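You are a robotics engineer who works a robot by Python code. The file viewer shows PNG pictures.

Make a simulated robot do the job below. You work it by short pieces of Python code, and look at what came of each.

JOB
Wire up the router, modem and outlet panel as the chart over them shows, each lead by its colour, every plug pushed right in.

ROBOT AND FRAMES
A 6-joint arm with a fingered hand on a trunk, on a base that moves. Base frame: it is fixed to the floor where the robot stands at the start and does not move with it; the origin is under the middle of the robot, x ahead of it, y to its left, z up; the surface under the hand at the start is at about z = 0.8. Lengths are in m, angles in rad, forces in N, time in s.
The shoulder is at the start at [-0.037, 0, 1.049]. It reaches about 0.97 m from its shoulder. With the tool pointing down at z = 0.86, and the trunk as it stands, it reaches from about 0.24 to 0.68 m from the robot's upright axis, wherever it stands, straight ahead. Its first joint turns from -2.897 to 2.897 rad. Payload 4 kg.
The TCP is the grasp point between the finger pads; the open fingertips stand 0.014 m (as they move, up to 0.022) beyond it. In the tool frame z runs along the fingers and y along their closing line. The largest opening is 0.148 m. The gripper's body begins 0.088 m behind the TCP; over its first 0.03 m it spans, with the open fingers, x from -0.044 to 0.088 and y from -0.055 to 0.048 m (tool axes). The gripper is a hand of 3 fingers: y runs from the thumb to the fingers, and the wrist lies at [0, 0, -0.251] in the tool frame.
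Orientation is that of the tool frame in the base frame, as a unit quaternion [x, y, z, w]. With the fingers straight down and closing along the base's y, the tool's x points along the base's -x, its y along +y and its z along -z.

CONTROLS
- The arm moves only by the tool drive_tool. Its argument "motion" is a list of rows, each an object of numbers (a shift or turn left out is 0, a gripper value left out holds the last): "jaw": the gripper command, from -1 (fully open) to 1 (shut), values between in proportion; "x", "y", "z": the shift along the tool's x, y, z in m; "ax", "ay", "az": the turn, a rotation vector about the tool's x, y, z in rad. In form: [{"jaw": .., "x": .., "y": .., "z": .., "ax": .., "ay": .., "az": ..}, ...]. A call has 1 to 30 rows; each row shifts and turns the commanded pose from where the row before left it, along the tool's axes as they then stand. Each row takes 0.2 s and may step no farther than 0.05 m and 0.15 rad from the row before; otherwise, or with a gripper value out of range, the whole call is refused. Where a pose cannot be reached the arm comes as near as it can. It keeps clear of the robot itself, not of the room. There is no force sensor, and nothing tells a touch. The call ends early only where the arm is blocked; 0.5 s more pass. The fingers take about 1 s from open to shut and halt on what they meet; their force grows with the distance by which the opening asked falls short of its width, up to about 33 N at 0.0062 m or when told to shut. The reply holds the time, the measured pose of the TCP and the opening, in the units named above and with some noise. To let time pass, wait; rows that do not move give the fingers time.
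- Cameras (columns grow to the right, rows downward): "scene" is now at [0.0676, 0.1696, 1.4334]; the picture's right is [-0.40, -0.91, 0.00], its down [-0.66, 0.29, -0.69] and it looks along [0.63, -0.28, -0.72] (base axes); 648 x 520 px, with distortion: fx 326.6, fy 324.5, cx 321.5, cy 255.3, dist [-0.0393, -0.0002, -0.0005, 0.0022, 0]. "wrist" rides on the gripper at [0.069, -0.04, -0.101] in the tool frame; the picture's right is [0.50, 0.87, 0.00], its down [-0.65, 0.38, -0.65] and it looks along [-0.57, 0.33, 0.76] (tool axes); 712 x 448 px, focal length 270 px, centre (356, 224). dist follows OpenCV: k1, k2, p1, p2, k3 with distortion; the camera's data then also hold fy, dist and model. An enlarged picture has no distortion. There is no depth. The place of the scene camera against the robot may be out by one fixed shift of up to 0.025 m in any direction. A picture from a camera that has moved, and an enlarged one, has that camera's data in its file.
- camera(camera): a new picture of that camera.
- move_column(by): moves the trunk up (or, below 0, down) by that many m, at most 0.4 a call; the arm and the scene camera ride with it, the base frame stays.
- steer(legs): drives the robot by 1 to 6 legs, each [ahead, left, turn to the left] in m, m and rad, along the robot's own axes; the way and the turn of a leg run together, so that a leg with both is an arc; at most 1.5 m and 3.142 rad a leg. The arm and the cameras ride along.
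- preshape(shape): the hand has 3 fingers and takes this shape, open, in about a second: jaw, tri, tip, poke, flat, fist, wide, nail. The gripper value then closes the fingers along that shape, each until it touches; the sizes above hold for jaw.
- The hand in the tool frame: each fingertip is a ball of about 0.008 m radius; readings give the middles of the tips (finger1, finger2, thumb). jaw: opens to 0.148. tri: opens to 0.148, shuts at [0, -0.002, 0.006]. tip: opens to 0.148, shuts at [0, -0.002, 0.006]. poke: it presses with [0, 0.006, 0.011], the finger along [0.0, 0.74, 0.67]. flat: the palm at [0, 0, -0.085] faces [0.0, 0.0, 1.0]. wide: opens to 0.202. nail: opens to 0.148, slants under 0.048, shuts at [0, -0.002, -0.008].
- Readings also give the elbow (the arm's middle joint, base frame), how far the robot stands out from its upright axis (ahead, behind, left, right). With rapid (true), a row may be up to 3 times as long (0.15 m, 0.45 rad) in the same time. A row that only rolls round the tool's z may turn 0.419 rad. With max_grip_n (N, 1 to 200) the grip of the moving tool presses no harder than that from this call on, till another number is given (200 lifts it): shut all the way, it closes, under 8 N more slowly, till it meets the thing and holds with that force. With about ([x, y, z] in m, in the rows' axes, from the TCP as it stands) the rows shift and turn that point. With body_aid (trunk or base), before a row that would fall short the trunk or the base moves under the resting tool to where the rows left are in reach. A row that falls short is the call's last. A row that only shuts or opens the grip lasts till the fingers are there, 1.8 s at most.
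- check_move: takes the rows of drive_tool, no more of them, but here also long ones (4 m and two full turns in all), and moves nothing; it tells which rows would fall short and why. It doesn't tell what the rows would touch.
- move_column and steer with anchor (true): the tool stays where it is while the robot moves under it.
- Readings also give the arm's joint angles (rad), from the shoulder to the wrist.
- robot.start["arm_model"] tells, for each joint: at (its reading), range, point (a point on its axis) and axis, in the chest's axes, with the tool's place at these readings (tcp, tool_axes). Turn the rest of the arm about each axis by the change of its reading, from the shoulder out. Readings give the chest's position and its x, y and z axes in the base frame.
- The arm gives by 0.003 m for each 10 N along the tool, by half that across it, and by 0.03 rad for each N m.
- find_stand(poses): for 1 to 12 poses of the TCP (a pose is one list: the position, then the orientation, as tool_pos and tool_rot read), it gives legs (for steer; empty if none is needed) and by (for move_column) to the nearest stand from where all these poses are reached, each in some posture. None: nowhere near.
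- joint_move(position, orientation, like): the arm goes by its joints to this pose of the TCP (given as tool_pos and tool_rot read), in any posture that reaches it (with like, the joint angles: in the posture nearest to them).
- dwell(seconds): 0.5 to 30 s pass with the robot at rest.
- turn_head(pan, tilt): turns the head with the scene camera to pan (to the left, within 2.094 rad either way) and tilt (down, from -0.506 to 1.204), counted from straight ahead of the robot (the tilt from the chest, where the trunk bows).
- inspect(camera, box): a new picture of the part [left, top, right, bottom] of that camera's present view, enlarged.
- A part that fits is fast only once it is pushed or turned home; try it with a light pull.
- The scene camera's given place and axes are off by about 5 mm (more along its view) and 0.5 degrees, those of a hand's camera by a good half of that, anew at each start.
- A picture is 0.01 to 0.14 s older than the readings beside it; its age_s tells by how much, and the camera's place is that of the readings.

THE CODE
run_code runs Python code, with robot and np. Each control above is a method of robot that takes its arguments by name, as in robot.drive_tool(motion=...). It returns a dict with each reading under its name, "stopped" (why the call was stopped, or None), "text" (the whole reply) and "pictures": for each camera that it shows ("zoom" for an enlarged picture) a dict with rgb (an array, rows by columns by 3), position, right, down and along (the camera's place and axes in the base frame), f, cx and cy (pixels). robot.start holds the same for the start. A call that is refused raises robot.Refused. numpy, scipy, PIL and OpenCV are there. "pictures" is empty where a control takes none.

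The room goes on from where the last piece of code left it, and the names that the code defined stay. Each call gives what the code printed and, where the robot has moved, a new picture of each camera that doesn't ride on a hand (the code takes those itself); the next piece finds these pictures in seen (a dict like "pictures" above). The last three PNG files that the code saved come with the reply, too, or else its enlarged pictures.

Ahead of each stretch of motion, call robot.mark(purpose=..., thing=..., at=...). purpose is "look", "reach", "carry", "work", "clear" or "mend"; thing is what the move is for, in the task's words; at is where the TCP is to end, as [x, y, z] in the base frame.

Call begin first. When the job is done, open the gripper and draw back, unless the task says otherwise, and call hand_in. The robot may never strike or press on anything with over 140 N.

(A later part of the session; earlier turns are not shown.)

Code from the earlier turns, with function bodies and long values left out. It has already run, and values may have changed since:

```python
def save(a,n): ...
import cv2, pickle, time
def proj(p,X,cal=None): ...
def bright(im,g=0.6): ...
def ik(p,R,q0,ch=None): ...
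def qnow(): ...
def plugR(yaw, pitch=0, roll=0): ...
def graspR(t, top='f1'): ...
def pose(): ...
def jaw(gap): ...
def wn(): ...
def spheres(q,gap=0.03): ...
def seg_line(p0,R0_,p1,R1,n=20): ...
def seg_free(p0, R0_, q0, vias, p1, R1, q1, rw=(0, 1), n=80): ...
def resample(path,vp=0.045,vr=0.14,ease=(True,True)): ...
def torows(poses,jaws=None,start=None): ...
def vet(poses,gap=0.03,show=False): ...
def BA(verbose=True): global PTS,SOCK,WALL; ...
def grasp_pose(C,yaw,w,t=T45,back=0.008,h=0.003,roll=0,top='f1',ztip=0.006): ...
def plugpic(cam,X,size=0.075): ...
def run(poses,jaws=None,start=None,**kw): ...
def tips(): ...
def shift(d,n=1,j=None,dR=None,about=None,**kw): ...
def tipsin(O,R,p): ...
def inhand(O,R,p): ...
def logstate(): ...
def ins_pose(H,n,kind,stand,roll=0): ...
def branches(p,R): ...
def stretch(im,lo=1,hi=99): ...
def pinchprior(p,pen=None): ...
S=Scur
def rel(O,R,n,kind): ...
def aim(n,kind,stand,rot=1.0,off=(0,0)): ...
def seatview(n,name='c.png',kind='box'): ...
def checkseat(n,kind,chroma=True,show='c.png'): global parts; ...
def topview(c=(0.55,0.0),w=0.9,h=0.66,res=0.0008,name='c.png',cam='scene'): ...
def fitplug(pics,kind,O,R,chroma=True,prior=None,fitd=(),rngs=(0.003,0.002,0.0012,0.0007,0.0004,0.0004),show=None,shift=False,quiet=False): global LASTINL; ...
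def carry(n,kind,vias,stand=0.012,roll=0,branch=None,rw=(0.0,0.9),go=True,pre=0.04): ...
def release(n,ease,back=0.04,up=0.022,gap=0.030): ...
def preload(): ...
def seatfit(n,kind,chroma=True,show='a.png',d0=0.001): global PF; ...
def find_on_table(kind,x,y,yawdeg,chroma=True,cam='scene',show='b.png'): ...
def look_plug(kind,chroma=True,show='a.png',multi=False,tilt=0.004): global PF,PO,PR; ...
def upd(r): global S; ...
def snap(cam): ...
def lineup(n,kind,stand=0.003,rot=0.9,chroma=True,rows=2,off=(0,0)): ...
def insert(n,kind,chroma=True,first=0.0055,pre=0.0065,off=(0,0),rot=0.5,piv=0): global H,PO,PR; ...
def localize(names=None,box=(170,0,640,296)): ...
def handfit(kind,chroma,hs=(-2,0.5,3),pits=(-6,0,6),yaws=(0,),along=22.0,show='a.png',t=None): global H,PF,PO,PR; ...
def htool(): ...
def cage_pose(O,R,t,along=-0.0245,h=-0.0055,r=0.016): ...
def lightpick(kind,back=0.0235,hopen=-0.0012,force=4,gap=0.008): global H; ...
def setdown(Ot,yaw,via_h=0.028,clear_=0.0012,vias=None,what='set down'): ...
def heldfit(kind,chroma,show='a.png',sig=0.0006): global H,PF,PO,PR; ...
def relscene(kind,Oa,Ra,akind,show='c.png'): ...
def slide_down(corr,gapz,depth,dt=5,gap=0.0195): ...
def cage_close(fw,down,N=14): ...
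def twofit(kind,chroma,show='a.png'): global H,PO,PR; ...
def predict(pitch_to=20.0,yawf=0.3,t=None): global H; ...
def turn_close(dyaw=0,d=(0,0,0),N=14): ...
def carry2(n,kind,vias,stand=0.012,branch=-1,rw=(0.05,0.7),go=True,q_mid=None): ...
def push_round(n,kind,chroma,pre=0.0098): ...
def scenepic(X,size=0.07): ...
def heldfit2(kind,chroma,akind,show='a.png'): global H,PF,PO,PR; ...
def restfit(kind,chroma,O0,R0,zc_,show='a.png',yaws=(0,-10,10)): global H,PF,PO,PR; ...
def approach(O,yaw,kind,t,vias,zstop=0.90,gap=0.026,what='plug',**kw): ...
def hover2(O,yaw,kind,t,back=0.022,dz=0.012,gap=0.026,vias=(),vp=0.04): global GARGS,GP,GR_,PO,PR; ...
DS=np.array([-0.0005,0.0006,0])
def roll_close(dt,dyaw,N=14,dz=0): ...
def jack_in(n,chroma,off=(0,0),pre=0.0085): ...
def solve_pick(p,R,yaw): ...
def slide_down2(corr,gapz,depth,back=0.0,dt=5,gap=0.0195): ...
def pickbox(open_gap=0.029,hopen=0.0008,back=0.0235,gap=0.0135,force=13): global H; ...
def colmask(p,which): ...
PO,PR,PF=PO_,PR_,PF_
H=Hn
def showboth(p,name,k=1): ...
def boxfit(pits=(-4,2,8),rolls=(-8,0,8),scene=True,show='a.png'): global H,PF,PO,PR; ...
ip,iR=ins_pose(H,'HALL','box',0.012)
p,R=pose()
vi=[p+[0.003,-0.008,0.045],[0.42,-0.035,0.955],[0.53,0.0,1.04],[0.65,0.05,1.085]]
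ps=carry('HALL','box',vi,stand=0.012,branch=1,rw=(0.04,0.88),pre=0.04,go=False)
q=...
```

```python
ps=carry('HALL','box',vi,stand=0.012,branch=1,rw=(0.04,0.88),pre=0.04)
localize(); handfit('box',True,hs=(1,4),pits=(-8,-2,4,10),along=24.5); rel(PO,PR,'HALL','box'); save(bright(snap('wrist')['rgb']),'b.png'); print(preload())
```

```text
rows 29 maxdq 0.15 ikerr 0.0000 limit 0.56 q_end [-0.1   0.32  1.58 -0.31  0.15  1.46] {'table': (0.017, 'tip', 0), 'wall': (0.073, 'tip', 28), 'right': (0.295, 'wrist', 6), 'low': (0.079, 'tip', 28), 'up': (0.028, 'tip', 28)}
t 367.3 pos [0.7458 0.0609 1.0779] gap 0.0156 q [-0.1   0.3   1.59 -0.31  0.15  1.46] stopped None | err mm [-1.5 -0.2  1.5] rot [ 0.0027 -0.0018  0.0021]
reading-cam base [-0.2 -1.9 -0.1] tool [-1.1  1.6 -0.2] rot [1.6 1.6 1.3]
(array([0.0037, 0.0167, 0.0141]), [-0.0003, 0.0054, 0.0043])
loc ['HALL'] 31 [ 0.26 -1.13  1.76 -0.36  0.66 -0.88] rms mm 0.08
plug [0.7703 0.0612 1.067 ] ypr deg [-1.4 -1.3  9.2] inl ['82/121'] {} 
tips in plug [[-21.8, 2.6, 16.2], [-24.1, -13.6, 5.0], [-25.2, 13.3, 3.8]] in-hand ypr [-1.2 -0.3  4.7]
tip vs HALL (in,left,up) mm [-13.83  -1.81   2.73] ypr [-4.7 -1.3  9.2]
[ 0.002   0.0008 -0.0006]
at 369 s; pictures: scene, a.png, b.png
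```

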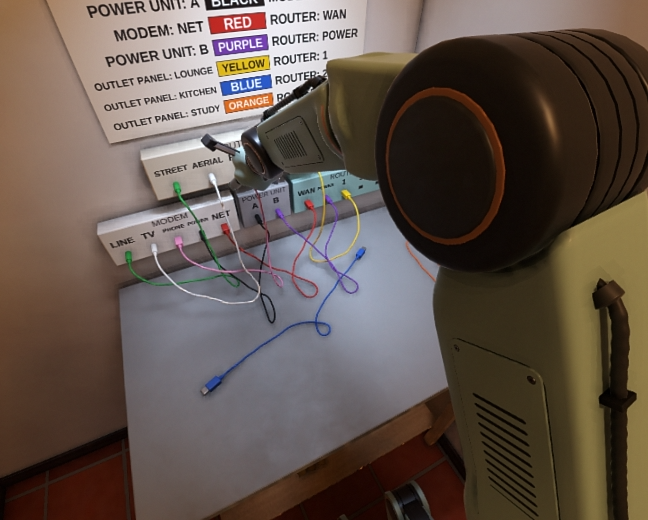

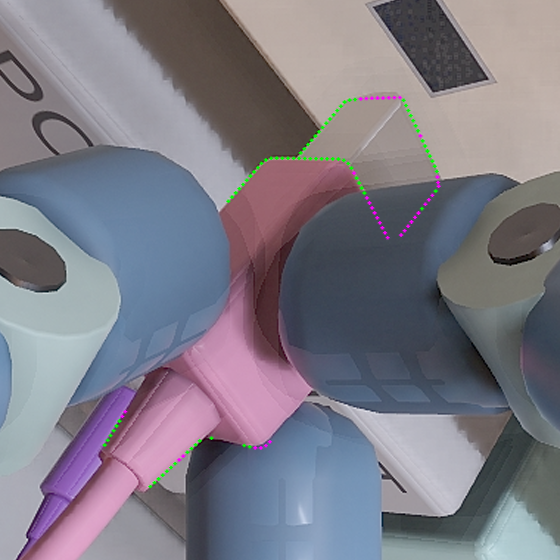

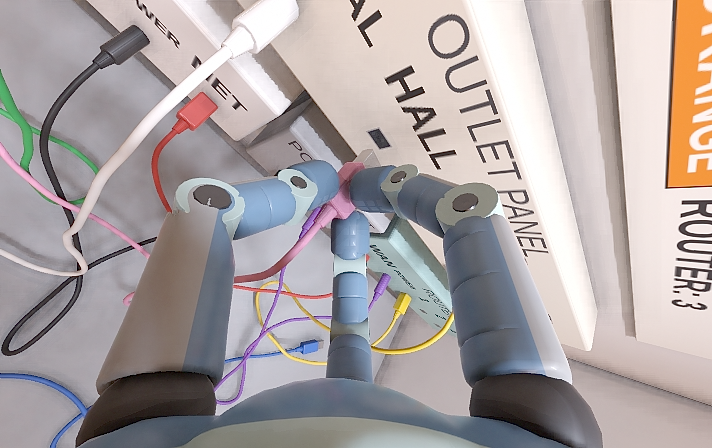

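```python
best=None; piv=PO-PR[:,0]*0.024; yaw=np.arctan2(PR[1,0],PR[0,0]); res_=[]
for pit in (-6,-2,2):
    for ro in (0,5,10):
        for dy in (0,3):
            Rg=plugR(yaw+np.radians(dy),np.radians(pit),np.radians(ro))
            O,R,d=fitplug([PF],'box',piv+Rg[:,0]*0.024,Rg,prior=pinchprior(PF),chroma=True,quiet=True,rngs=(0.002,0.0012,0.0007,0.0004,0.0004))
            res_.append((LASTINL,O,R))
res_.sort(key=lambda r:-r[0])
for s_,O,R in res_[:6]: print(round(s_),end=' '); rel(O,R,'HALL','box')
PO,PR,d=fitplug([PF],'box',res_[0][1],res_[0][2],prior=pinchprior(PF),chroma=True,show='a.png',rngs=(0.0006,0.0004,0.0004)); H=inhand(PO,PR,PF); print(tipsin(PO,PR,PF).tolist())
st,tg=aim('HALL','box',0.003,0.9); vet(seg_line(*st,*tg,3)[1:],0.014,show=True)
z=plugpic('wrist',PO,0.035); save(cv2.resize(stretch(z['rgb']),None,fx=1.4,fy=1.4),'b.png')
```

```text
74 tip vs HALL (in,left,up) mm [-13.77  -1.84   2.67] ypr [-4.7 -1.3  9. ]
73 tip vs HALL (in,left,up) mm [-13.8   -1.81   2.71] ypr [-4.7 -1.4  9.1]
71 tip vs HALL (in,left,up) mm [-13.76  -1.84   2.65] ypr [-4.7 -1.3  9. ]
71 tip vs HALL (in,left,up) mm [-13.77  -1.84   2.67] ypr [-4.7 -1.3  9.1]
70 tip vs HALL (in,left,up) mm [-13.79  -1.87   2.62] ypr [-4.8 -1.2  8.3]
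70 tip vs HALL (in,left,up) mm [-13.8   -1.85   2.61] ypr [-4.7 -1.3  8.2]
plug [0.7703 0.0612 1.067 ] ypr deg [-1.3 -1.4  9.2] inl ['77/120'] {} 
[[-21.8, 2.7, 16.3], [-24.1, -13.5, 5.1], [-25.3, 13.4, 3.8]]
0 [0.7497 0.0622 1.0791] [-0.11  0.32  1.56 -0.36  0.18  1.46]
1 [0.7534 0.0627 1.0784] [-0.11  0.33  1.53 -0.4   0.2   1.45]
2 [0.757  0.0633 1.0777] [-0.12  0.35  1.51 -0.43  0.22  1.43]
rows 3 maxdq 0.05 ikerr 0.0000 limit 1.01 q_end [-0.12  0.35  1.51 -0.43  0.22  1.43] {'table': (0.261, 'tip', 2), 'wall': (0.063, 'tip', 2), 'right': (0.387, 'fore', 0), 'low': (0.075, 'tip', 2), 'up': (0.018, 'tip', 2)}
at 369 s; pictures: a.png, b.png
```

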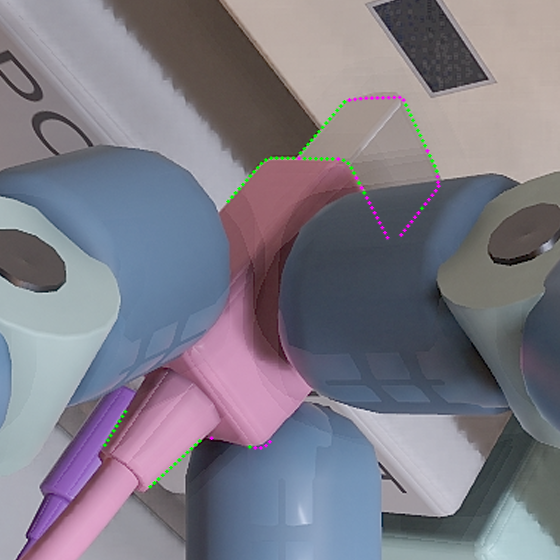

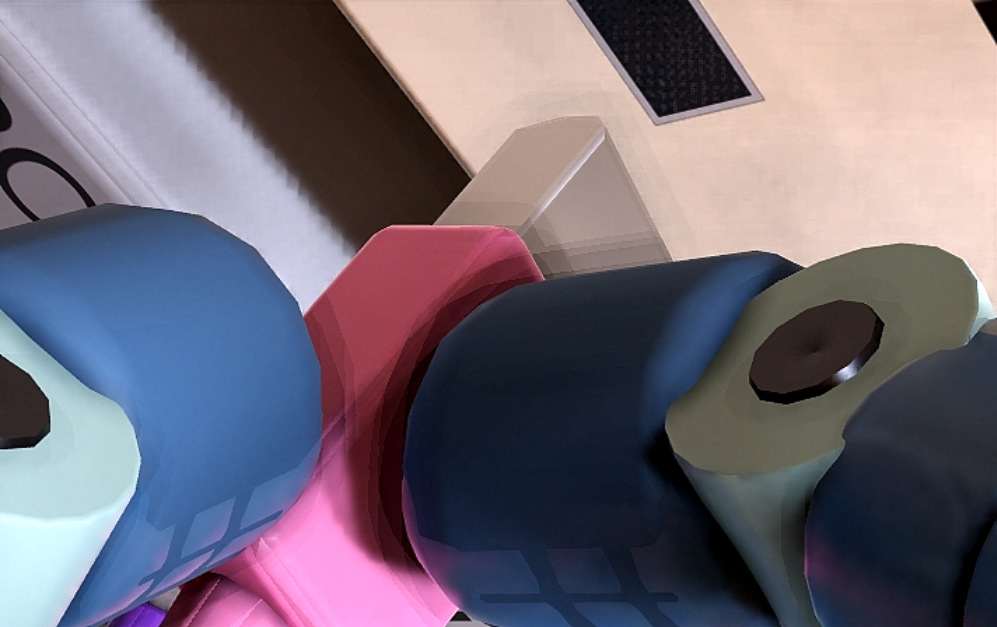

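```python
e=lineup('HALL','box',stand=0.0035,rot=0.9); print(preload())
```

```text
t 369.7 pos [0.7568 0.0634 1.0763] gap 0.0187 q [-0.12  0.35  1.51 -0.46  0.23  1.45] stopped None | err mm [ 0.3  0.1 -1.4] rot [-0.0031  0.0033 -0.0028]
(array([0.0078, 0.0165, 0.0159]), [0.0016, 0.0049, 0.0049])
loc ['STUDY'] 21 [ 0.61 -0.97  0.09  1.05  1.35 -0.22] rms mm 0.05
plug [0.7808 0.0637 1.0642] ypr deg [ 1.5  1.2 -1. ] inl ['85/123'] {} 
tip vs HALL (in,left,up) mm [-3.11  0.7  -0.64] ypr [-1.9  1.2 -1. ]
[[-17.4, 1.6, 17.1], [-24.4, -13.8, 2.6], [-24.8, 13.9, 1.9]]
[ 0.     -0.0009 -0.0012]
at 370 s; pictures: scene, a.png, c.png
```

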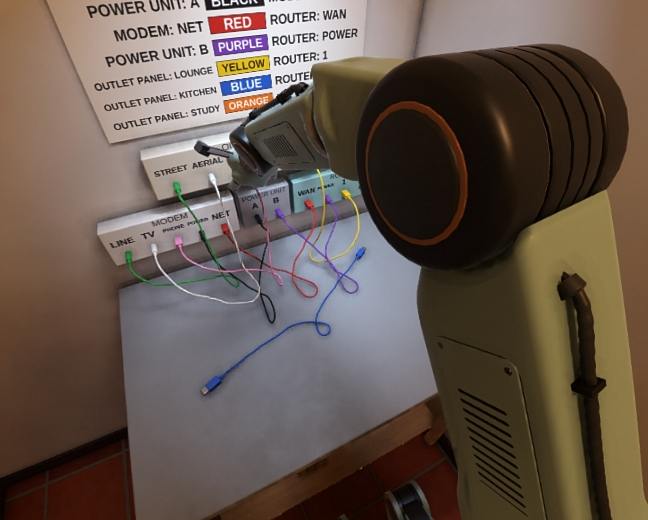

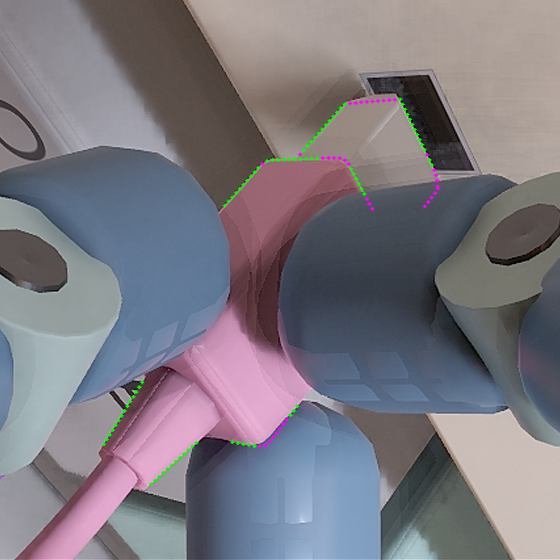

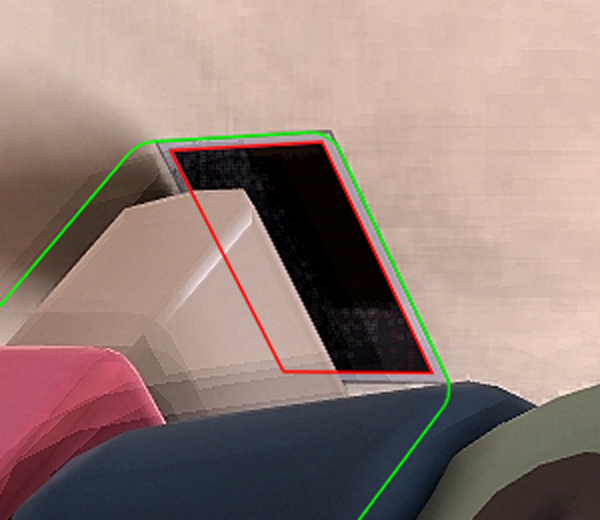

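```python
print(insert('HALL','box',rot=0.7,off=(0.0002,0.0003)))
```

```text
t 370.8 pos [0.7634 0.0609 1.0757] gap 0.018 q [-0.1   0.36  1.5  -0.28  0.2   1.27] stopped None | err mm [-2.7 -2.1 -1.3] rot [-0.0005 -0.0002  0.0064]
(array([0.0078, 0.0165, 0.0159]), [0.0016, 0.0049, 0.0049])
loc ['STUDY'] 19 [ 1.18 -0.   -0.14  1.63  0.63  0.28] rms mm 0.04
plug [0.7873 0.0627 1.0643] ypr deg [2.9 3.  1.6] inl ['62/84'] {} 
tip vs HALL (in,left,up) mm [ 3.32 -0.31 -0.99] ypr [-0.5  3.   1.6]
t 371.9 pos [0.7752 0.0632 1.0775] gap 0.0178 q [-0.1   0.39  1.44 -0.24  0.22  1.23] stopped None | err mm [-2.1  1.5  1.8] rot [ 0.0037  0.0026 -0.0002]
(array([0.0004, 0.0159, 0.0145]), [-0.0018, 0.0054, 0.0047]) preload [ 0.0047 -0.0004 -0.0018]
loc ['STUDY'] 16 [ 0.94 -0.55  0.19  0.26 -0.23 -1.27] rms mm 0.04
front face mm [-0.8  -0.08  0.15] ypr [ 1.   2.1 -2.3] score 31
[-0.0008 -0.0001  0.0001]
at 372 s; pictures: scene, a.png, c.png, b.png
```

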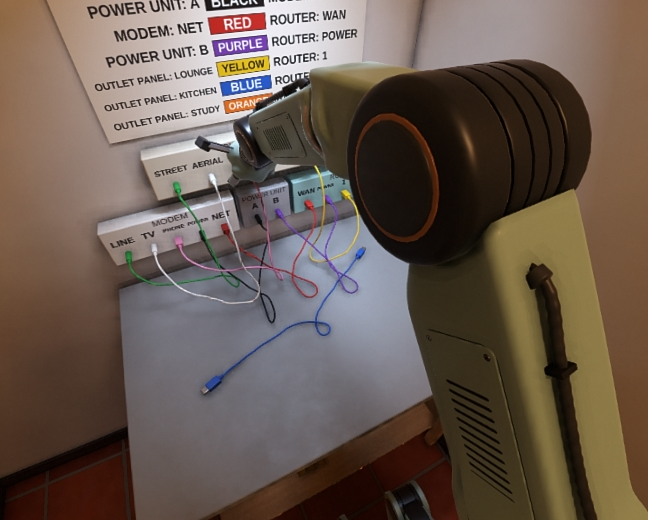

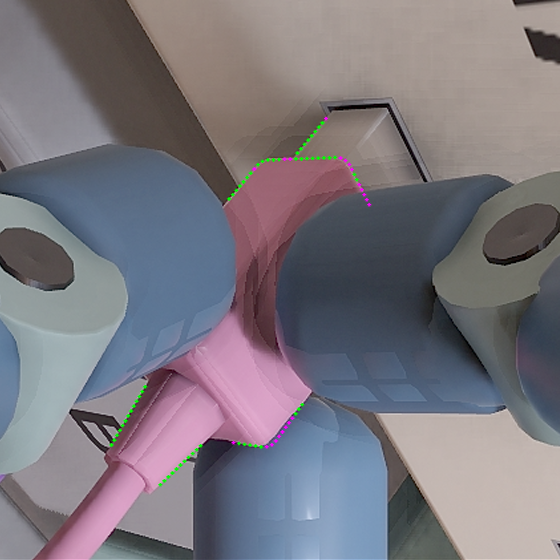

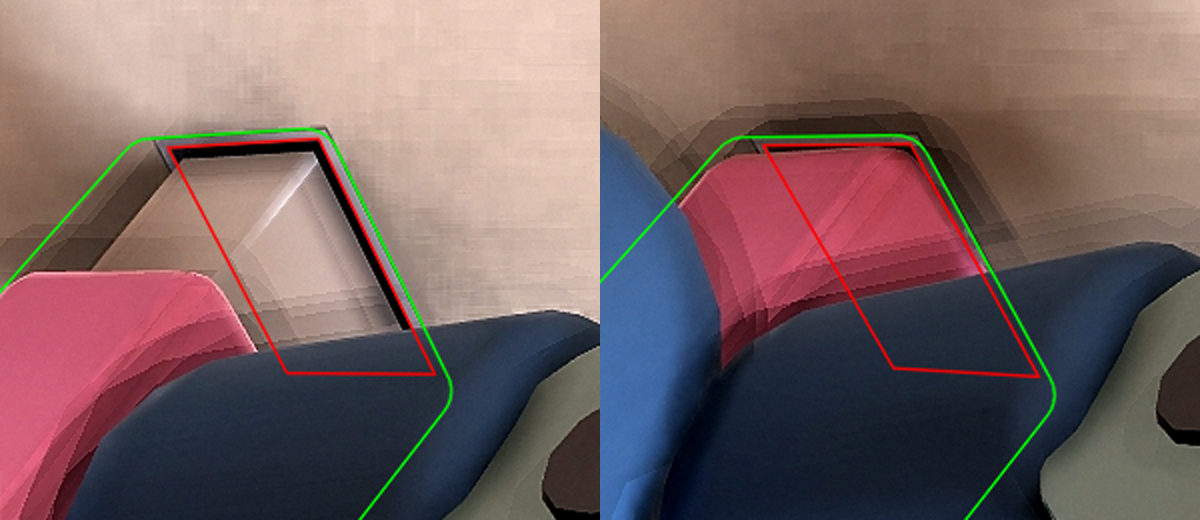

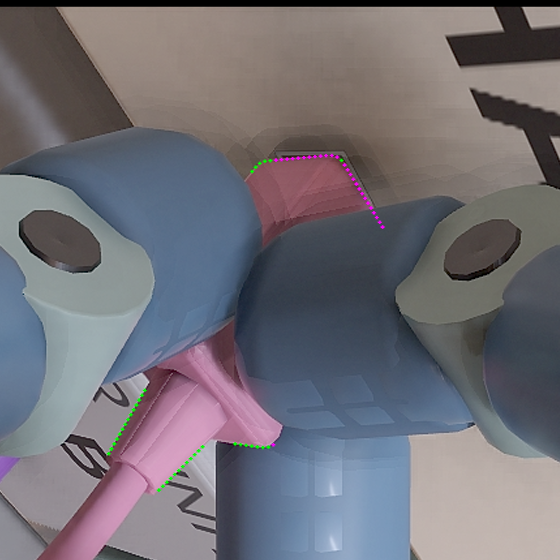

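```python
def pushmore(n,kind,d=0.003,lat=0,up=0,chroma=True):
    upd(robot.drive_tool(motion=shift(plugR(WALL[4])@[d,lat,up],1))); print(tips(),'preload',preload()); localize(); seatview(n,'c.png',kind); return seatfit(n,kind,chroma,show='b.png')
pushmore('HALL','box',0.003,0.0002,-0.0007)
```

```text
(array([0.0022, 0.0163, 0.0145]), [-0.0013, 0.0042, 0.0047]) preload [ 0.0059 -0.     -0.0027]
loc ['STUDY'] 15 [ 0.17 -1.2  -0.09  0.31  0.89 -0.24] rms mm 0.05
front face mm [ 0.09 -0.05  0.01] ypr [ 1.2  0.4 -3.2] score 36
at 372 s; pictures: scene, c.png, b.png
```

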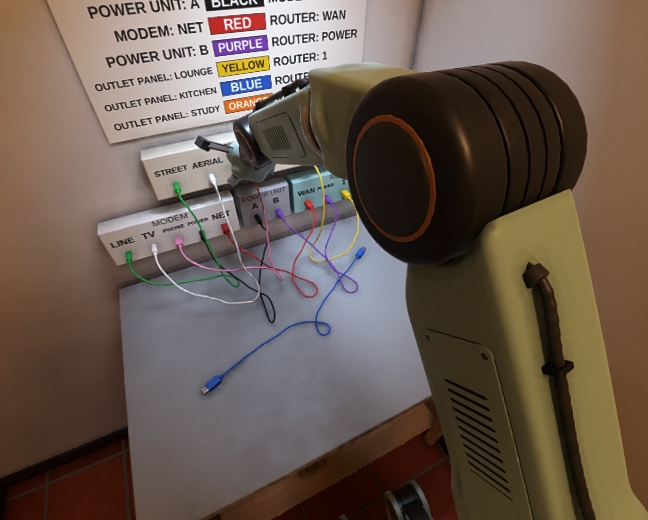

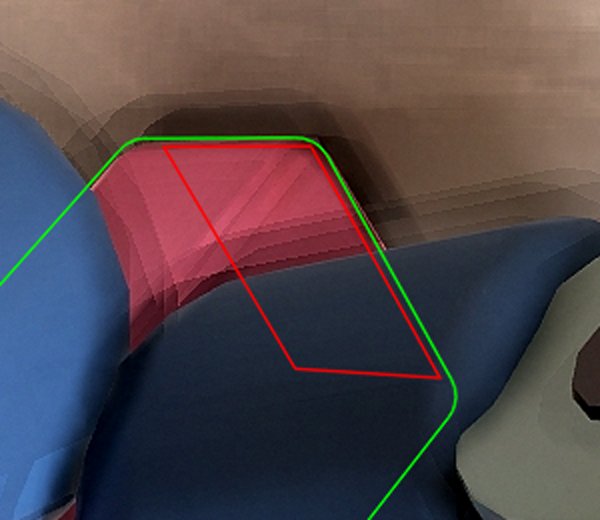

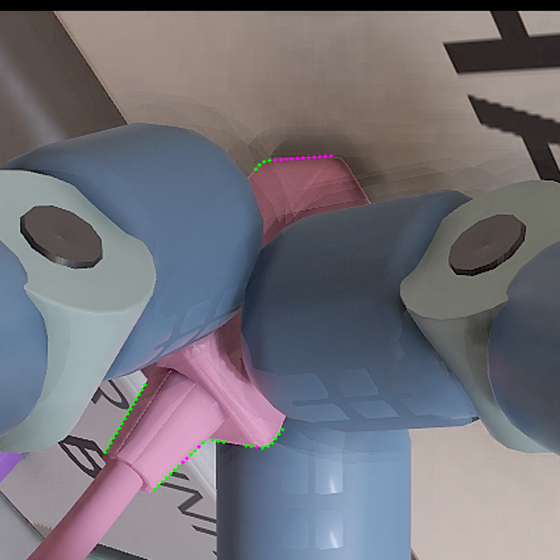

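```python
a0=cv2.imread('c.png')[:,:,::-1].copy(); pushmore('HALL','box',0.0018,0,0.0005); a1=cv2.imread('c.png')[:,:,::-1].copy(); save(np.hstack([a0,a1]),'c.png')
```

```text
(array([0.0011, 0.0162, 0.015 ]), [-0.0009, 0.0041, 0.0053]) preload [ 0.0061  0.0002 -0.0023]
loc ['STUDY'] 12 [-0.94 -1.79  1.18  0.87  1.08 -0.3 ] rms mm 0.07
front face mm [0.18 0.01 0.06] ypr [-0.   0.7 -2.4] score 40
at 373 s; pictures: scene, b.png, c.png
```

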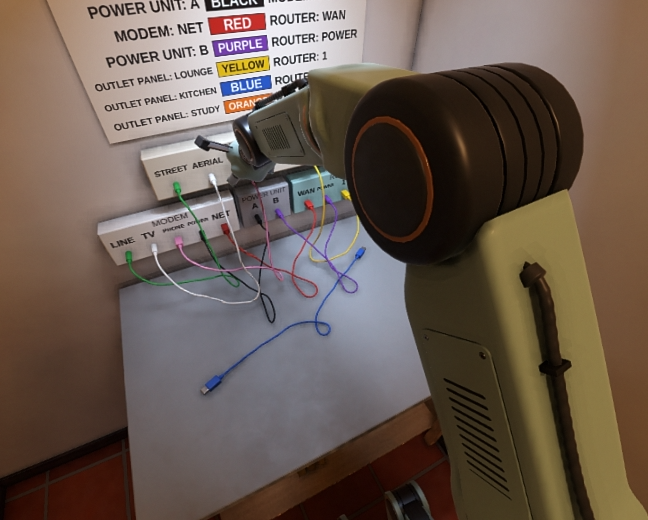

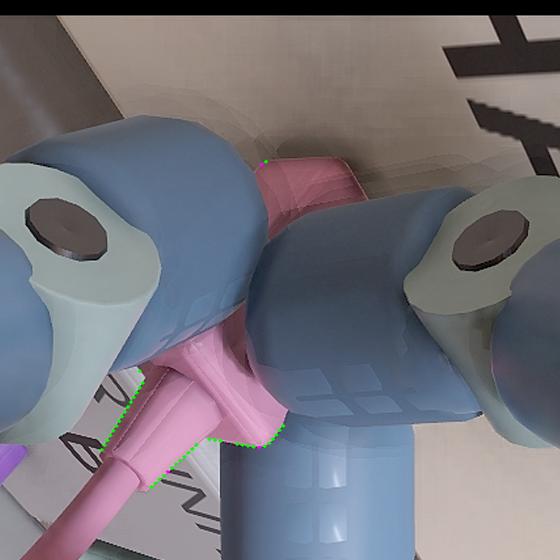

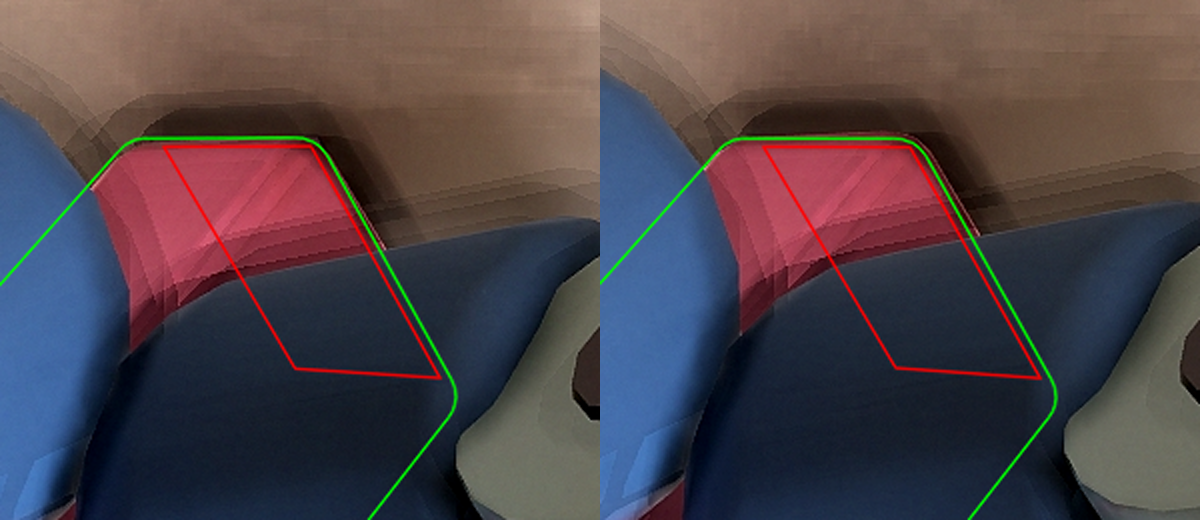

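```python
release('HALL',0.008,gap=0.026); checkseat('HALL','box',True); seatview('HALL','a.png','box'); topview((0.56,-0.02),0.85,0.55,0.0007,name='b.png')
```

```text
t 375.2 pos [0.7363 0.0595 1.0959] gap 0.0255 q [-0.1   0.27  1.59 -0.27  0.2   1.26] stopped None
(array([0.0208, 0.0207, 0.0208]), [0.0063, 0.0061, 0.006])
loc ['STUDY'] 24 [ 0.54 -1.03  0.58 -0.26  1.26  0.23] rms mm 0.07
plug [0.7967 0.0636 1.0649] ypr deg [ 3.6 -0.5 -1.1] inl ['138/154'] {} 
SEAT HALL front face (in,left,up) mm [-0.15  0.13  0.3 ]
at 375 s; pictures: scene, c.png, a.png, b.png
```

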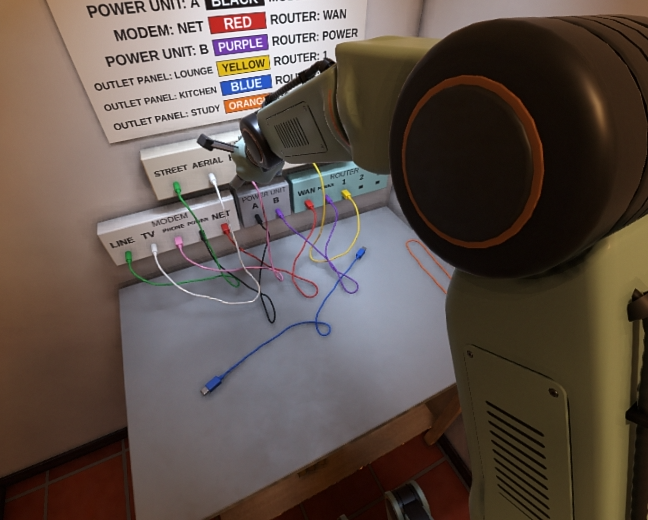

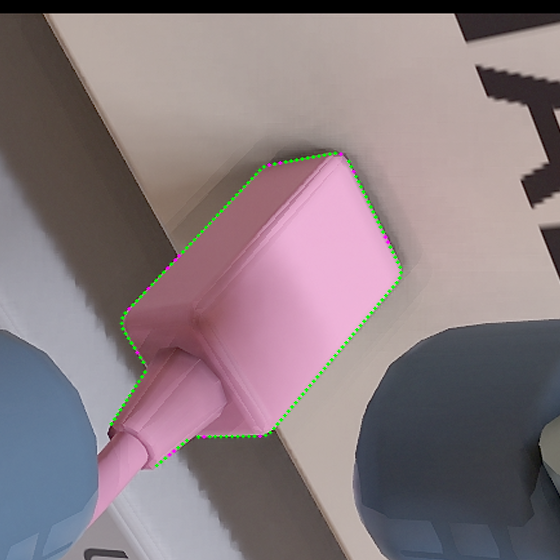

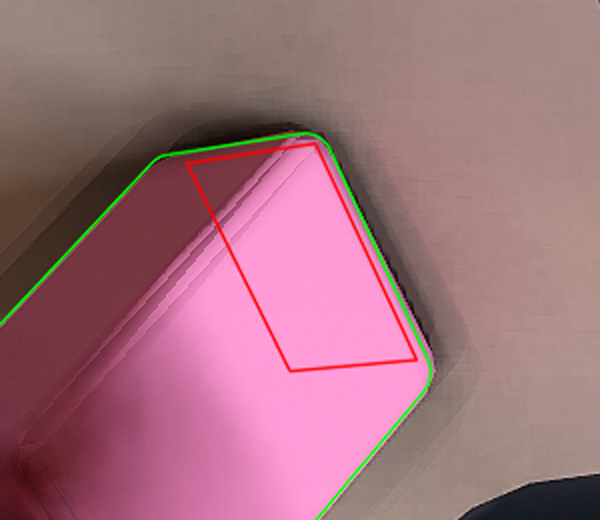

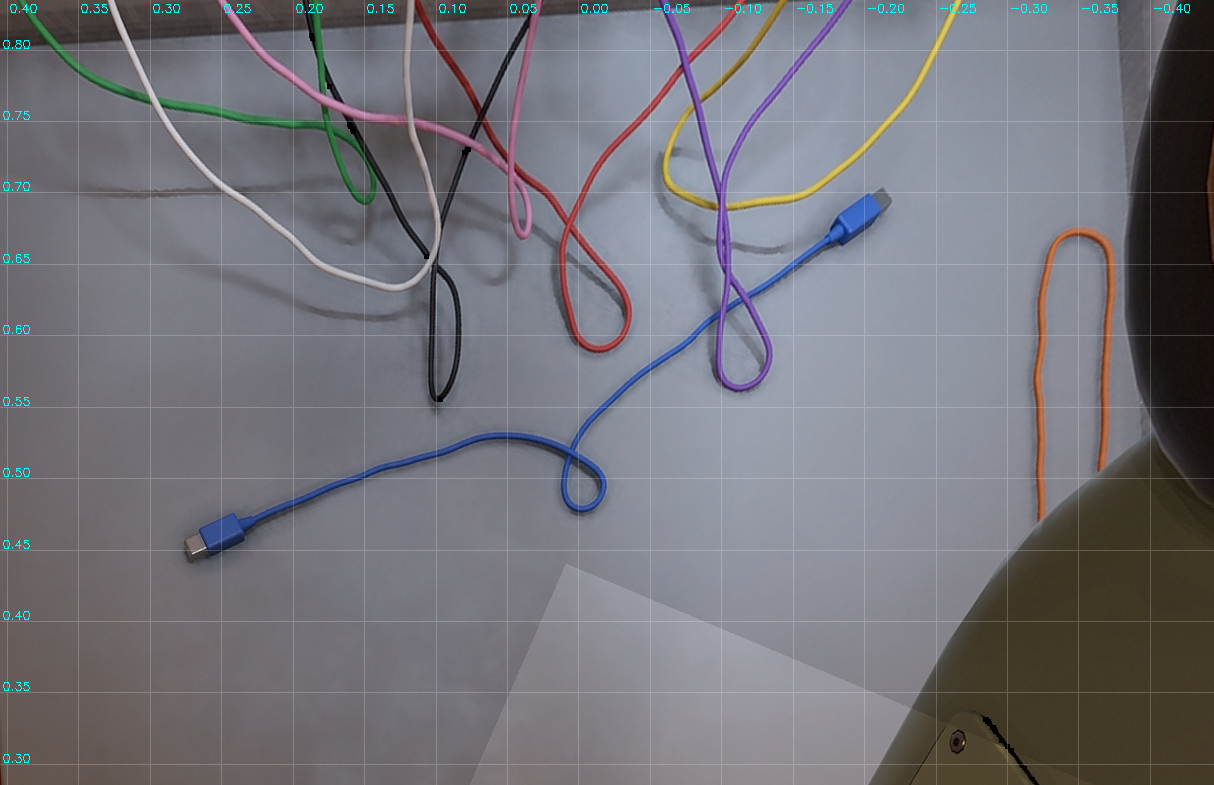

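```python
def colmask(p,which):
    hsv=cv2.cvtColor(p['rgb'],cv2.COLOR_RGB2HSV).astype(int); h,s,v=hsv[...,0],hsv[...,1],hsv[...,2]
    rng={'yellow':(20,32),'purple':(125,150),'blue':(105,120),'orange':(5,17),'red':(-5,4),'pink':(155,174),'green':(50,80)}[which]
    hh=np.where(h>175,h-180,h); return (hh>=rng[0])&(hh<=rng[1])&(s>(70 if which=='pink' else 120))&(v>35)
def carve(pics,which,lo,hi,st=0.0015):
    G=np.stack(np.meshgrid(*[np.arange(a,b,st) for a,b in zip(lo,hi)],indexing='ij'),-1).reshape(-1,3)
    for p in pics:
        m=cv2.dilate(colmask(p,which).astype(np.uint8),np.ones((2,2)))>0; U=np.round(proj(p,G)).astype(int); ok=(U[:,0]>=0)&(U[:,1]>=0)&(U[:,0]<m.shape[1])&(U[:,1]<m.shape[0])
        G=G[ok][m[U[ok,1],U[ok,0]]]
    return G
Xc=np.array([0.69,-0.13,0.86]); zsA=scenepic(Xc,0.36); zwA=plugpic('wrist',Xc,0.3)
save(np.vstack([cv2.resize(bright(zsA['rgb']),(712,571)),bright(zwA['rgb'])]),'a.png')
CAB={w:carve([zsA,zwA],w,(0.55,-0.27,0.8),(0.79,0.0,1.02),0.002) for w in ('yellow','purple')}
def plot3(CAB,extra=None,name='b.png'):
    im=np.full((560,1200,3),255,np.uint8); col={'yellow':(200,170,0),'purple':(140,0,200),'blue':(0,0,255),'orange':(255,120,0),'red':(255,0,0),'pink':(255,120,200),'green':(0,160,0)}
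    f1=lambda X:(int(20+(0.05-X[1])*1500),int(20+(0.83-X[0])*1500)); f2=lambda X:(int(620+(0.05-X[1])*1500),int(20+(1.12-X[2])*1500))
    for v in np.arange(-0.3,0.06,0.05):
        for f in (f1,f2): x=f([0,v,0])[0]; cv2.line(im,(x,0),(x,560),(220,220,220)); cv2.putText(im,'%.2f'%v,(x,12),0,0.4,(0,0,0))
    for v in np.arange(0.5,0.83,0.05): y=f1([v,0,0])[1]; cv2.line(im,(0,y),(590,y),(220,220,220)); cv2.putText(im,'%.2f'%v,(0,y),0,0.4,(0,0,0))
    for v in np.arange(0.8,1.11,0.05): y=f2([0,0,v])[1]; cv2.line(im,(600,y),(1200,y),(220,220,220)); cv2.putText(im,'%.2f'%v,(600,y),0,0.4,(0,0,0))
    for X,r in (extra or []):
        for f in (f1,f2): cv2.circle(im,f(X),int(r*1500),(120,120,120),1)
    for w,G in CAB.items():
        for X in G:
            for f in (f1,f2): cv2.circle(im,f(X),1,col[w],-1)
    save(im,name)
OB1,yB1=find_on_table('box',0.695,-0.205,-47,True,show='c.png'); OB1=OB1+DS
p_,R_=grasp_pose(OB1,yB1,0.0156,t=np.radians(52),back=0.0235); qg=branches(p_,R_); print(np.round(qg,2))
plot3(CAB,[(X,r) for n,X,r in spheres(qg[0],0.029) if n not in('wrist','fore')])
```

```text
plug [ 0.6935 -0.2107  0.8052] ypr deg [-51.4   0.    0. ] inl ['32/116'] {} 
[[ 0.07  0.74  1.65  1.37 -0.62  0.32]
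 [ 0.07  0.74  1.65 -1.77  0.62 -2.82]]
at 375 s; pictures: a.png, c.png, b.png
```

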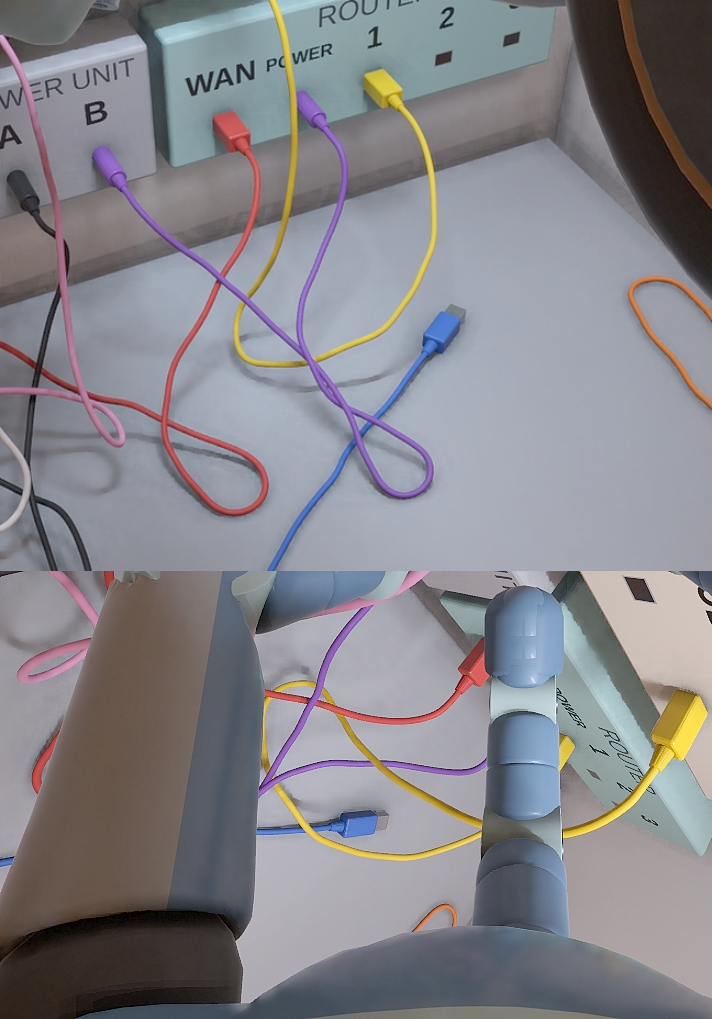

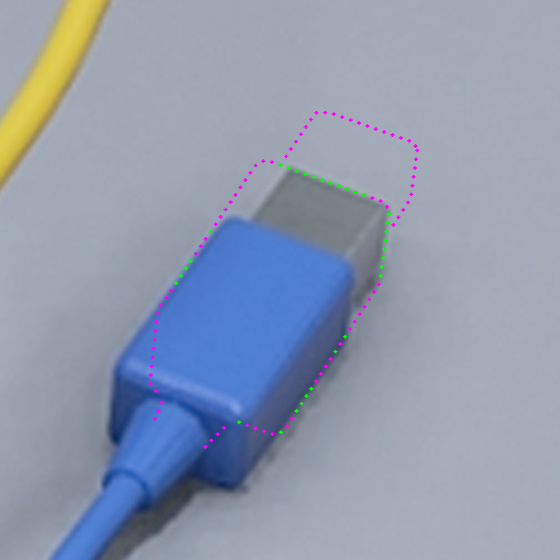

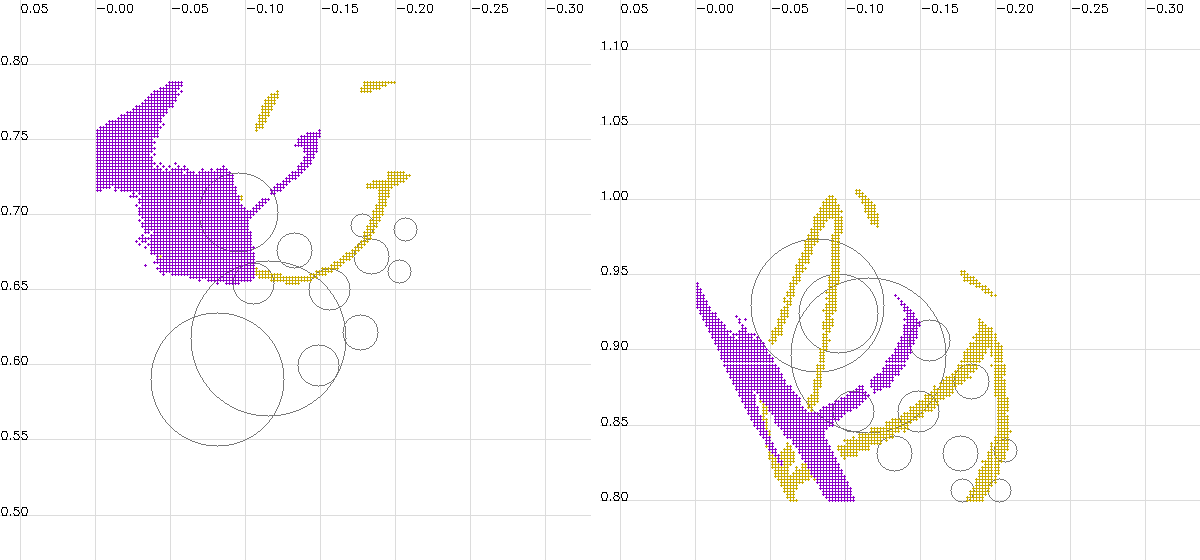

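```python
THING='blue lead'
OB1,yB1=find_on_table('box',0.687,-0.199,-48,True,show='c.png'); OB1=OB1+DS; print(OB1,np.degrees(yB1))
GARGS=dict(t=np.radians(52),back=0.0235,roll=0,top='f1'); GP,GR_=grasp_pose(OB1,yB1,0.0156,h=0.003,**GARGS); hp=GP+[0,0,0.012]
ent=hp+[-0.05,-0.012,0.002]; q1,e=solve_pick(ent,GR_,yB1); p,R=pose()
path=seg_free(p,R,qnow(),[[0.645,0.035,1.085],[0.585,-0.09,1.0],[0.595,-0.18,0.90]],ent,GR_,q1,rw=(0.1,0.85))
ps=resample(path); vet(ps,0.029); q=qnow()
for a,b in ps:
    q,_=ik(a,b,q); print(np.round(a,3),np.round(b[:,2],2),'cam',np.round(a+b@[0.078,-0.045,-0.113],2),np.round(q[3:],2))
CAB['purple']=CAB['purple'][CAB['purple'][:,1]<-0.1]
plot3(CAB,[(X,r) for n,X,r in spheres(q,0.029) if n not in('wrist','fore')])
```

```text
plug [ 0.6869 -0.2031  0.8052] ypr deg [-54.1   0.    0. ] inl ['64/121'] {} 
[ 0.6864 -0.2025  0.8052] -54.14283398900172
rows 13 maxdq 0.31 ikerr 0.0001 limit 0.35 q_end [ 0.07  0.64  1.85  1.3  -0.67  0.46] {'table': (0.014, 'tip', 12), 'wall': (0.094, 'tip', 0), 'right': (0.183, 'tip', 12), 'low': (0.11, 'tip', 0), 'up': (0.049, 'tip', 0)}
[0.721 0.059 1.096] [ 0.78  0.04 -0.62] cam [0.65 0.14 1.2 ] [-0.27  0.2   1.26]
[0.69  0.053 1.093] [ 0.76  0.04 -0.64] cam [0.63 0.13 1.2 ] [-0.27  0.2   1.26]
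[0.649 0.037 1.086] [ 0.77  0.04 -0.64] cam [0.59 0.11 1.19] [-0.13  0.12  1.19]
[0.621 0.009 1.07 ] [ 0.79  0.01 -0.62] cam [0.56 0.08 1.18] [-0.01 -0.    1.18]
[ 0.602 -0.025  1.048] [ 0.79 -0.06 -0.61] cam [0.55 0.05 1.16] [ 0.29 -0.11  0.97]
[ 0.59  -0.059  1.024] [ 0.79 -0.15 -0.6 ] cam [0.55 0.02 1.14] [ 0.49 -0.22  0.87]
[ 0.585 -0.09   1.   ] [ 0.76 -0.26 -0.6 ] cam [ 0.56 -0.01  1.12] [ 0.69 -0.33  0.77]
[ 0.586 -0.118  0.975] [ 0.71 -0.38 -0.59] cam [ 0.57 -0.03  1.09] [ 0.88 -0.43  0.68]
[ 0.588 -0.147  0.948] [ 0.64 -0.49 -0.6 ] cam [ 0.59 -0.06  1.06] [ 1.05 -0.53  0.59]
[ 0.593 -0.173  0.915] [ 0.55 -0.58 -0.6 ] cam [ 0.61 -0.08  1.02] [ 1.21 -0.62  0.51]
[ 0.603 -0.189  0.875] [ 0.48 -0.63 -0.61] cam [ 0.63 -0.09  0.98] [ 1.3  -0.67  0.46]
[ 0.616 -0.195  0.847] [ 0.47 -0.64 -0.61] cam [ 0.64 -0.1   0.95] [ 1.3  -0.67  0.46]
[ 0.623 -0.196  0.833] [ 0.46 -0.64 -0.62] cam [ 0.65 -0.1   0.94] [ 1.3  -0.67  0.46]
at 375 s; pictures: c.png, b.png
```

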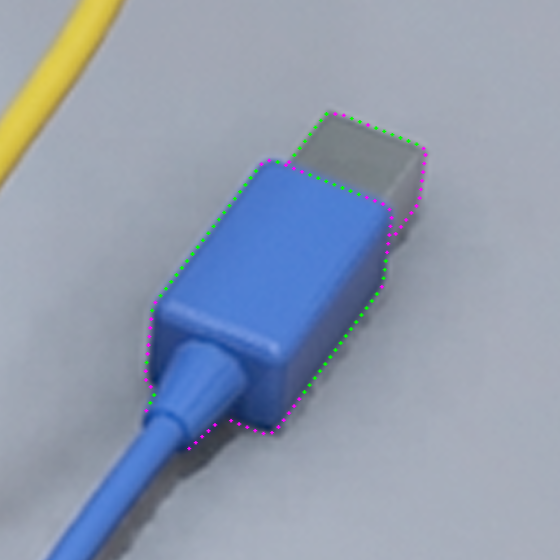

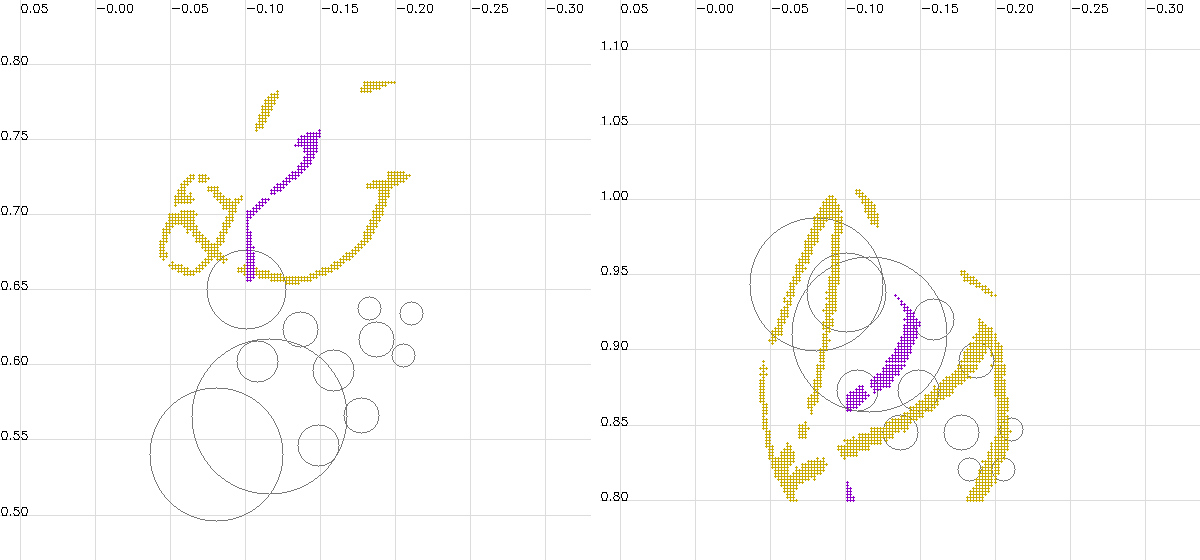

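```python
robot.mark(purpose='reach',thing='blue lead, far plug, from under the yellow lead',at=GP.tolist())
run(ps,[jaw(0.029)]*len(ps)); logstate(); PO,PR=OB1.copy(),plugR(yB1)
look_plug('box',True,multi=True); print(PO,np.degrees(np.arctan2(PR[1,0],PR[0,0]))); save(bright(snap('wrist')['rgb']),'b.png')
```

```text
t 376.6 pos [0.6209 0.0114 1.0711] gap 0.0297 q [-0.02  0.02  2.04 -0.17  0.    1.34] stopped None | err mm [ -2.2 207.6 238. ] rot [ 0.095  -0.0449  0.8866]
reading-cam base [-1.5 -1.8 -0.1] tool [-1.6  1.3 -1.1] rot [-0.3  0.5  0.7]
Traceback (most recent call last):
  File "code275", line 3, in <module>
    look_plug('box',True,multi=True); print(PO,np.degrees(np.arctan2(PR[1,0],PR[0,0]))); save(bright(snap('wrist')['rgb']),'b.png')
    ~~~~~~~~~^^^^^^^^^^^^^^^^^^^^^^^
  File "code80", line 14, in look_plug
    PO,PR=multifit([PF],kind,PO,PR,pr,chroma,show,**({} if multi else dict(offs=((0,0),(4,0),(-4,0))))); print(tipsin(PO,PR,PF).tolist())
          ~~~~~~~~^^^^^^^^^^^^^^^^^^^^^^^^^^^^^^^^^^^^^^^^^^^^^^^^^^^^^^^^^^^^^^^^^^^^^^^^^^^^^^^^^^^^^
  File "code80", line 6, in multifit
    O,R,d=fitplug(pics,kind,best[1],best[2],prior=prior,chroma=chroma,show=show,rngs=(0.001,0.0006,0.0004)); return O,R
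          ~~~~~~~^^^^^^^^^^^^^^^^^^^^^^^^^^^^^^^^^^^^^^^^^^^^^^^^^^^^^^^^^^^^^^^^^^^^^^^^^^^^^^^^^^^^^^^^^^
  File "code48", line 36, in fitplug
    if show: save(np.hstack(ims),show)
                  ~~~~~~~~~^^^^^
ValueError: need at least one array to concatenate
at 377 s; pictures: scene, 2574_zoom.png
```

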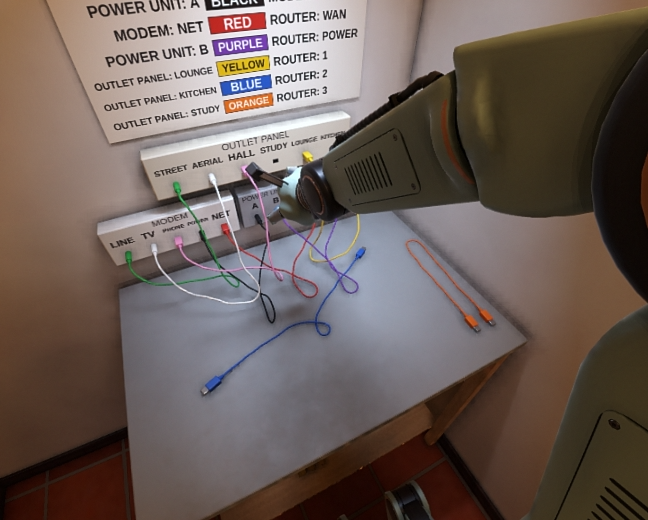

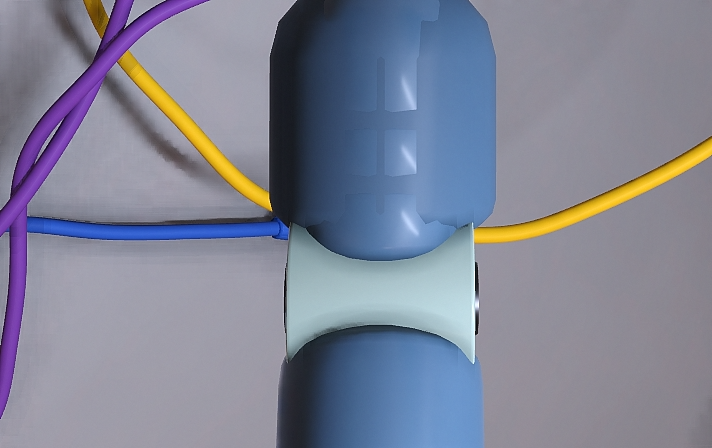

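```python
print(S['text'][:900]); p,R=pose()
path=seg_free(p,R,qnow(),[[0.585,-0.09,1.0],[0.595,-0.18,0.90]],ent,GR_,q1,rw=(0.0,0.85))
ps=resample(path); vet(ps,0.029,show=True)
print(robot.check_move(motion=torows(ps))['text'])
```

```text
time: 376.6
tool_pos: [0.6209, 0.0114, 1.0711]
tool_rot: [0.88, 0.186, 0.43, 0.081]
finger_gap: 0.0297
shape: jaw
fingertips: [[0.019, 0.0108, 0.006], [-0.0194, 0.0107, 0.0063], [0.0007, -0.023, 0.0062]]
joint angles: [-0.021, 0.016, 0.0, 2.037, -0.171, 0.005, 1.344]
elbow: [0.1293, 0.0012, 1.4055]
out of reach, approached as far as the arm can: row 5 (row 5: the arm can't take that pose from this posture; short by 0.047 m and 0.14 rad)
joints allow a turn about the tool's z of: [4.712, -6.283]
trunk travel left (down, up): [-0.2, 0.117]
robot x, y, heading: [0.0554, 0.0016, 0.001]
stands out: [0.596, 0.309, 0.358, 0.26]
chest position: [-0.0112, -0.0005, 1.0522]
chest axes: [[0.9839, 0.0001, -0.1787], [0.0, 1.0, 0.0001], [0.1787, -0.0001, 0.9839]]
head pan, tilt: [-0.4, 0.78]
0 [0.615  0.0003 1.0649] [-0.    0.01  2.06 -0.17 -0.01  1.35]
1 [ 0.604  -0.0218  1.0515] [ 0.04  0.    2.11 -0.03 -0.06  1.26]
2 [ 0.5915 -0.0531  1.0298] [ 0.08  0.02  2.18  0.17 -0.14  1.14]
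3 [ 0.5854 -0.0818  1.007 ] [ 0.1   0.06  2.21  0.39 -0.25  1.  ]
4 [ 0.5854 -0.1084  0.984 ] [ 0.1   0.13  2.21  0.61 -0.35  0.87]
5 [ 0.5871 -0.1343  0.9603] [ 0.1   0.2   2.19  0.81 -0.44  0.75]
6 [ 0.5898 -0.158   0.9351] [ 0.09  0.29  2.13  0.99 -0.52  0.64]
7 [ 0.594  -0.1774  0.9061] [ 0.08  0.4   2.05  1.17 -0.6   0.54]
8 [ 0.6044 -0.1901  0.8703] [ 0.07  0.52  1.95  1.3  -0.67  0.46]
9 [ 0.6166 -0.1953  0.8455] [ 0.07  0.6   1.88  1.3  -0.67  0.46]
10 [ 0.6231 -0.1962  0.8331] [ 0.07  0.63  1.85  1.3  -0.67  0.45]
rows 11 maxdq 0.22 ikerr 0.0000 limit 0.35 q_end [ 0.07  0.63  1.85  1.3  -0.67  0.45] {'table': (0.014, 'tip', 10), 'wall': (0.174, 'cam', 10), 'right': (0.183, 'tip', 10), 'low': (0.129, 'cam', 10), 'up': (0.157, 'cam', 9)}
every row is in reach
fingertips at the last pose, as now bent (base frame): [[0.634, -0.211, 0.847], [0.606, -0.206, 0.822], [0.638, -0.183, 0.821]]
at 377 s; pictures: scene
```

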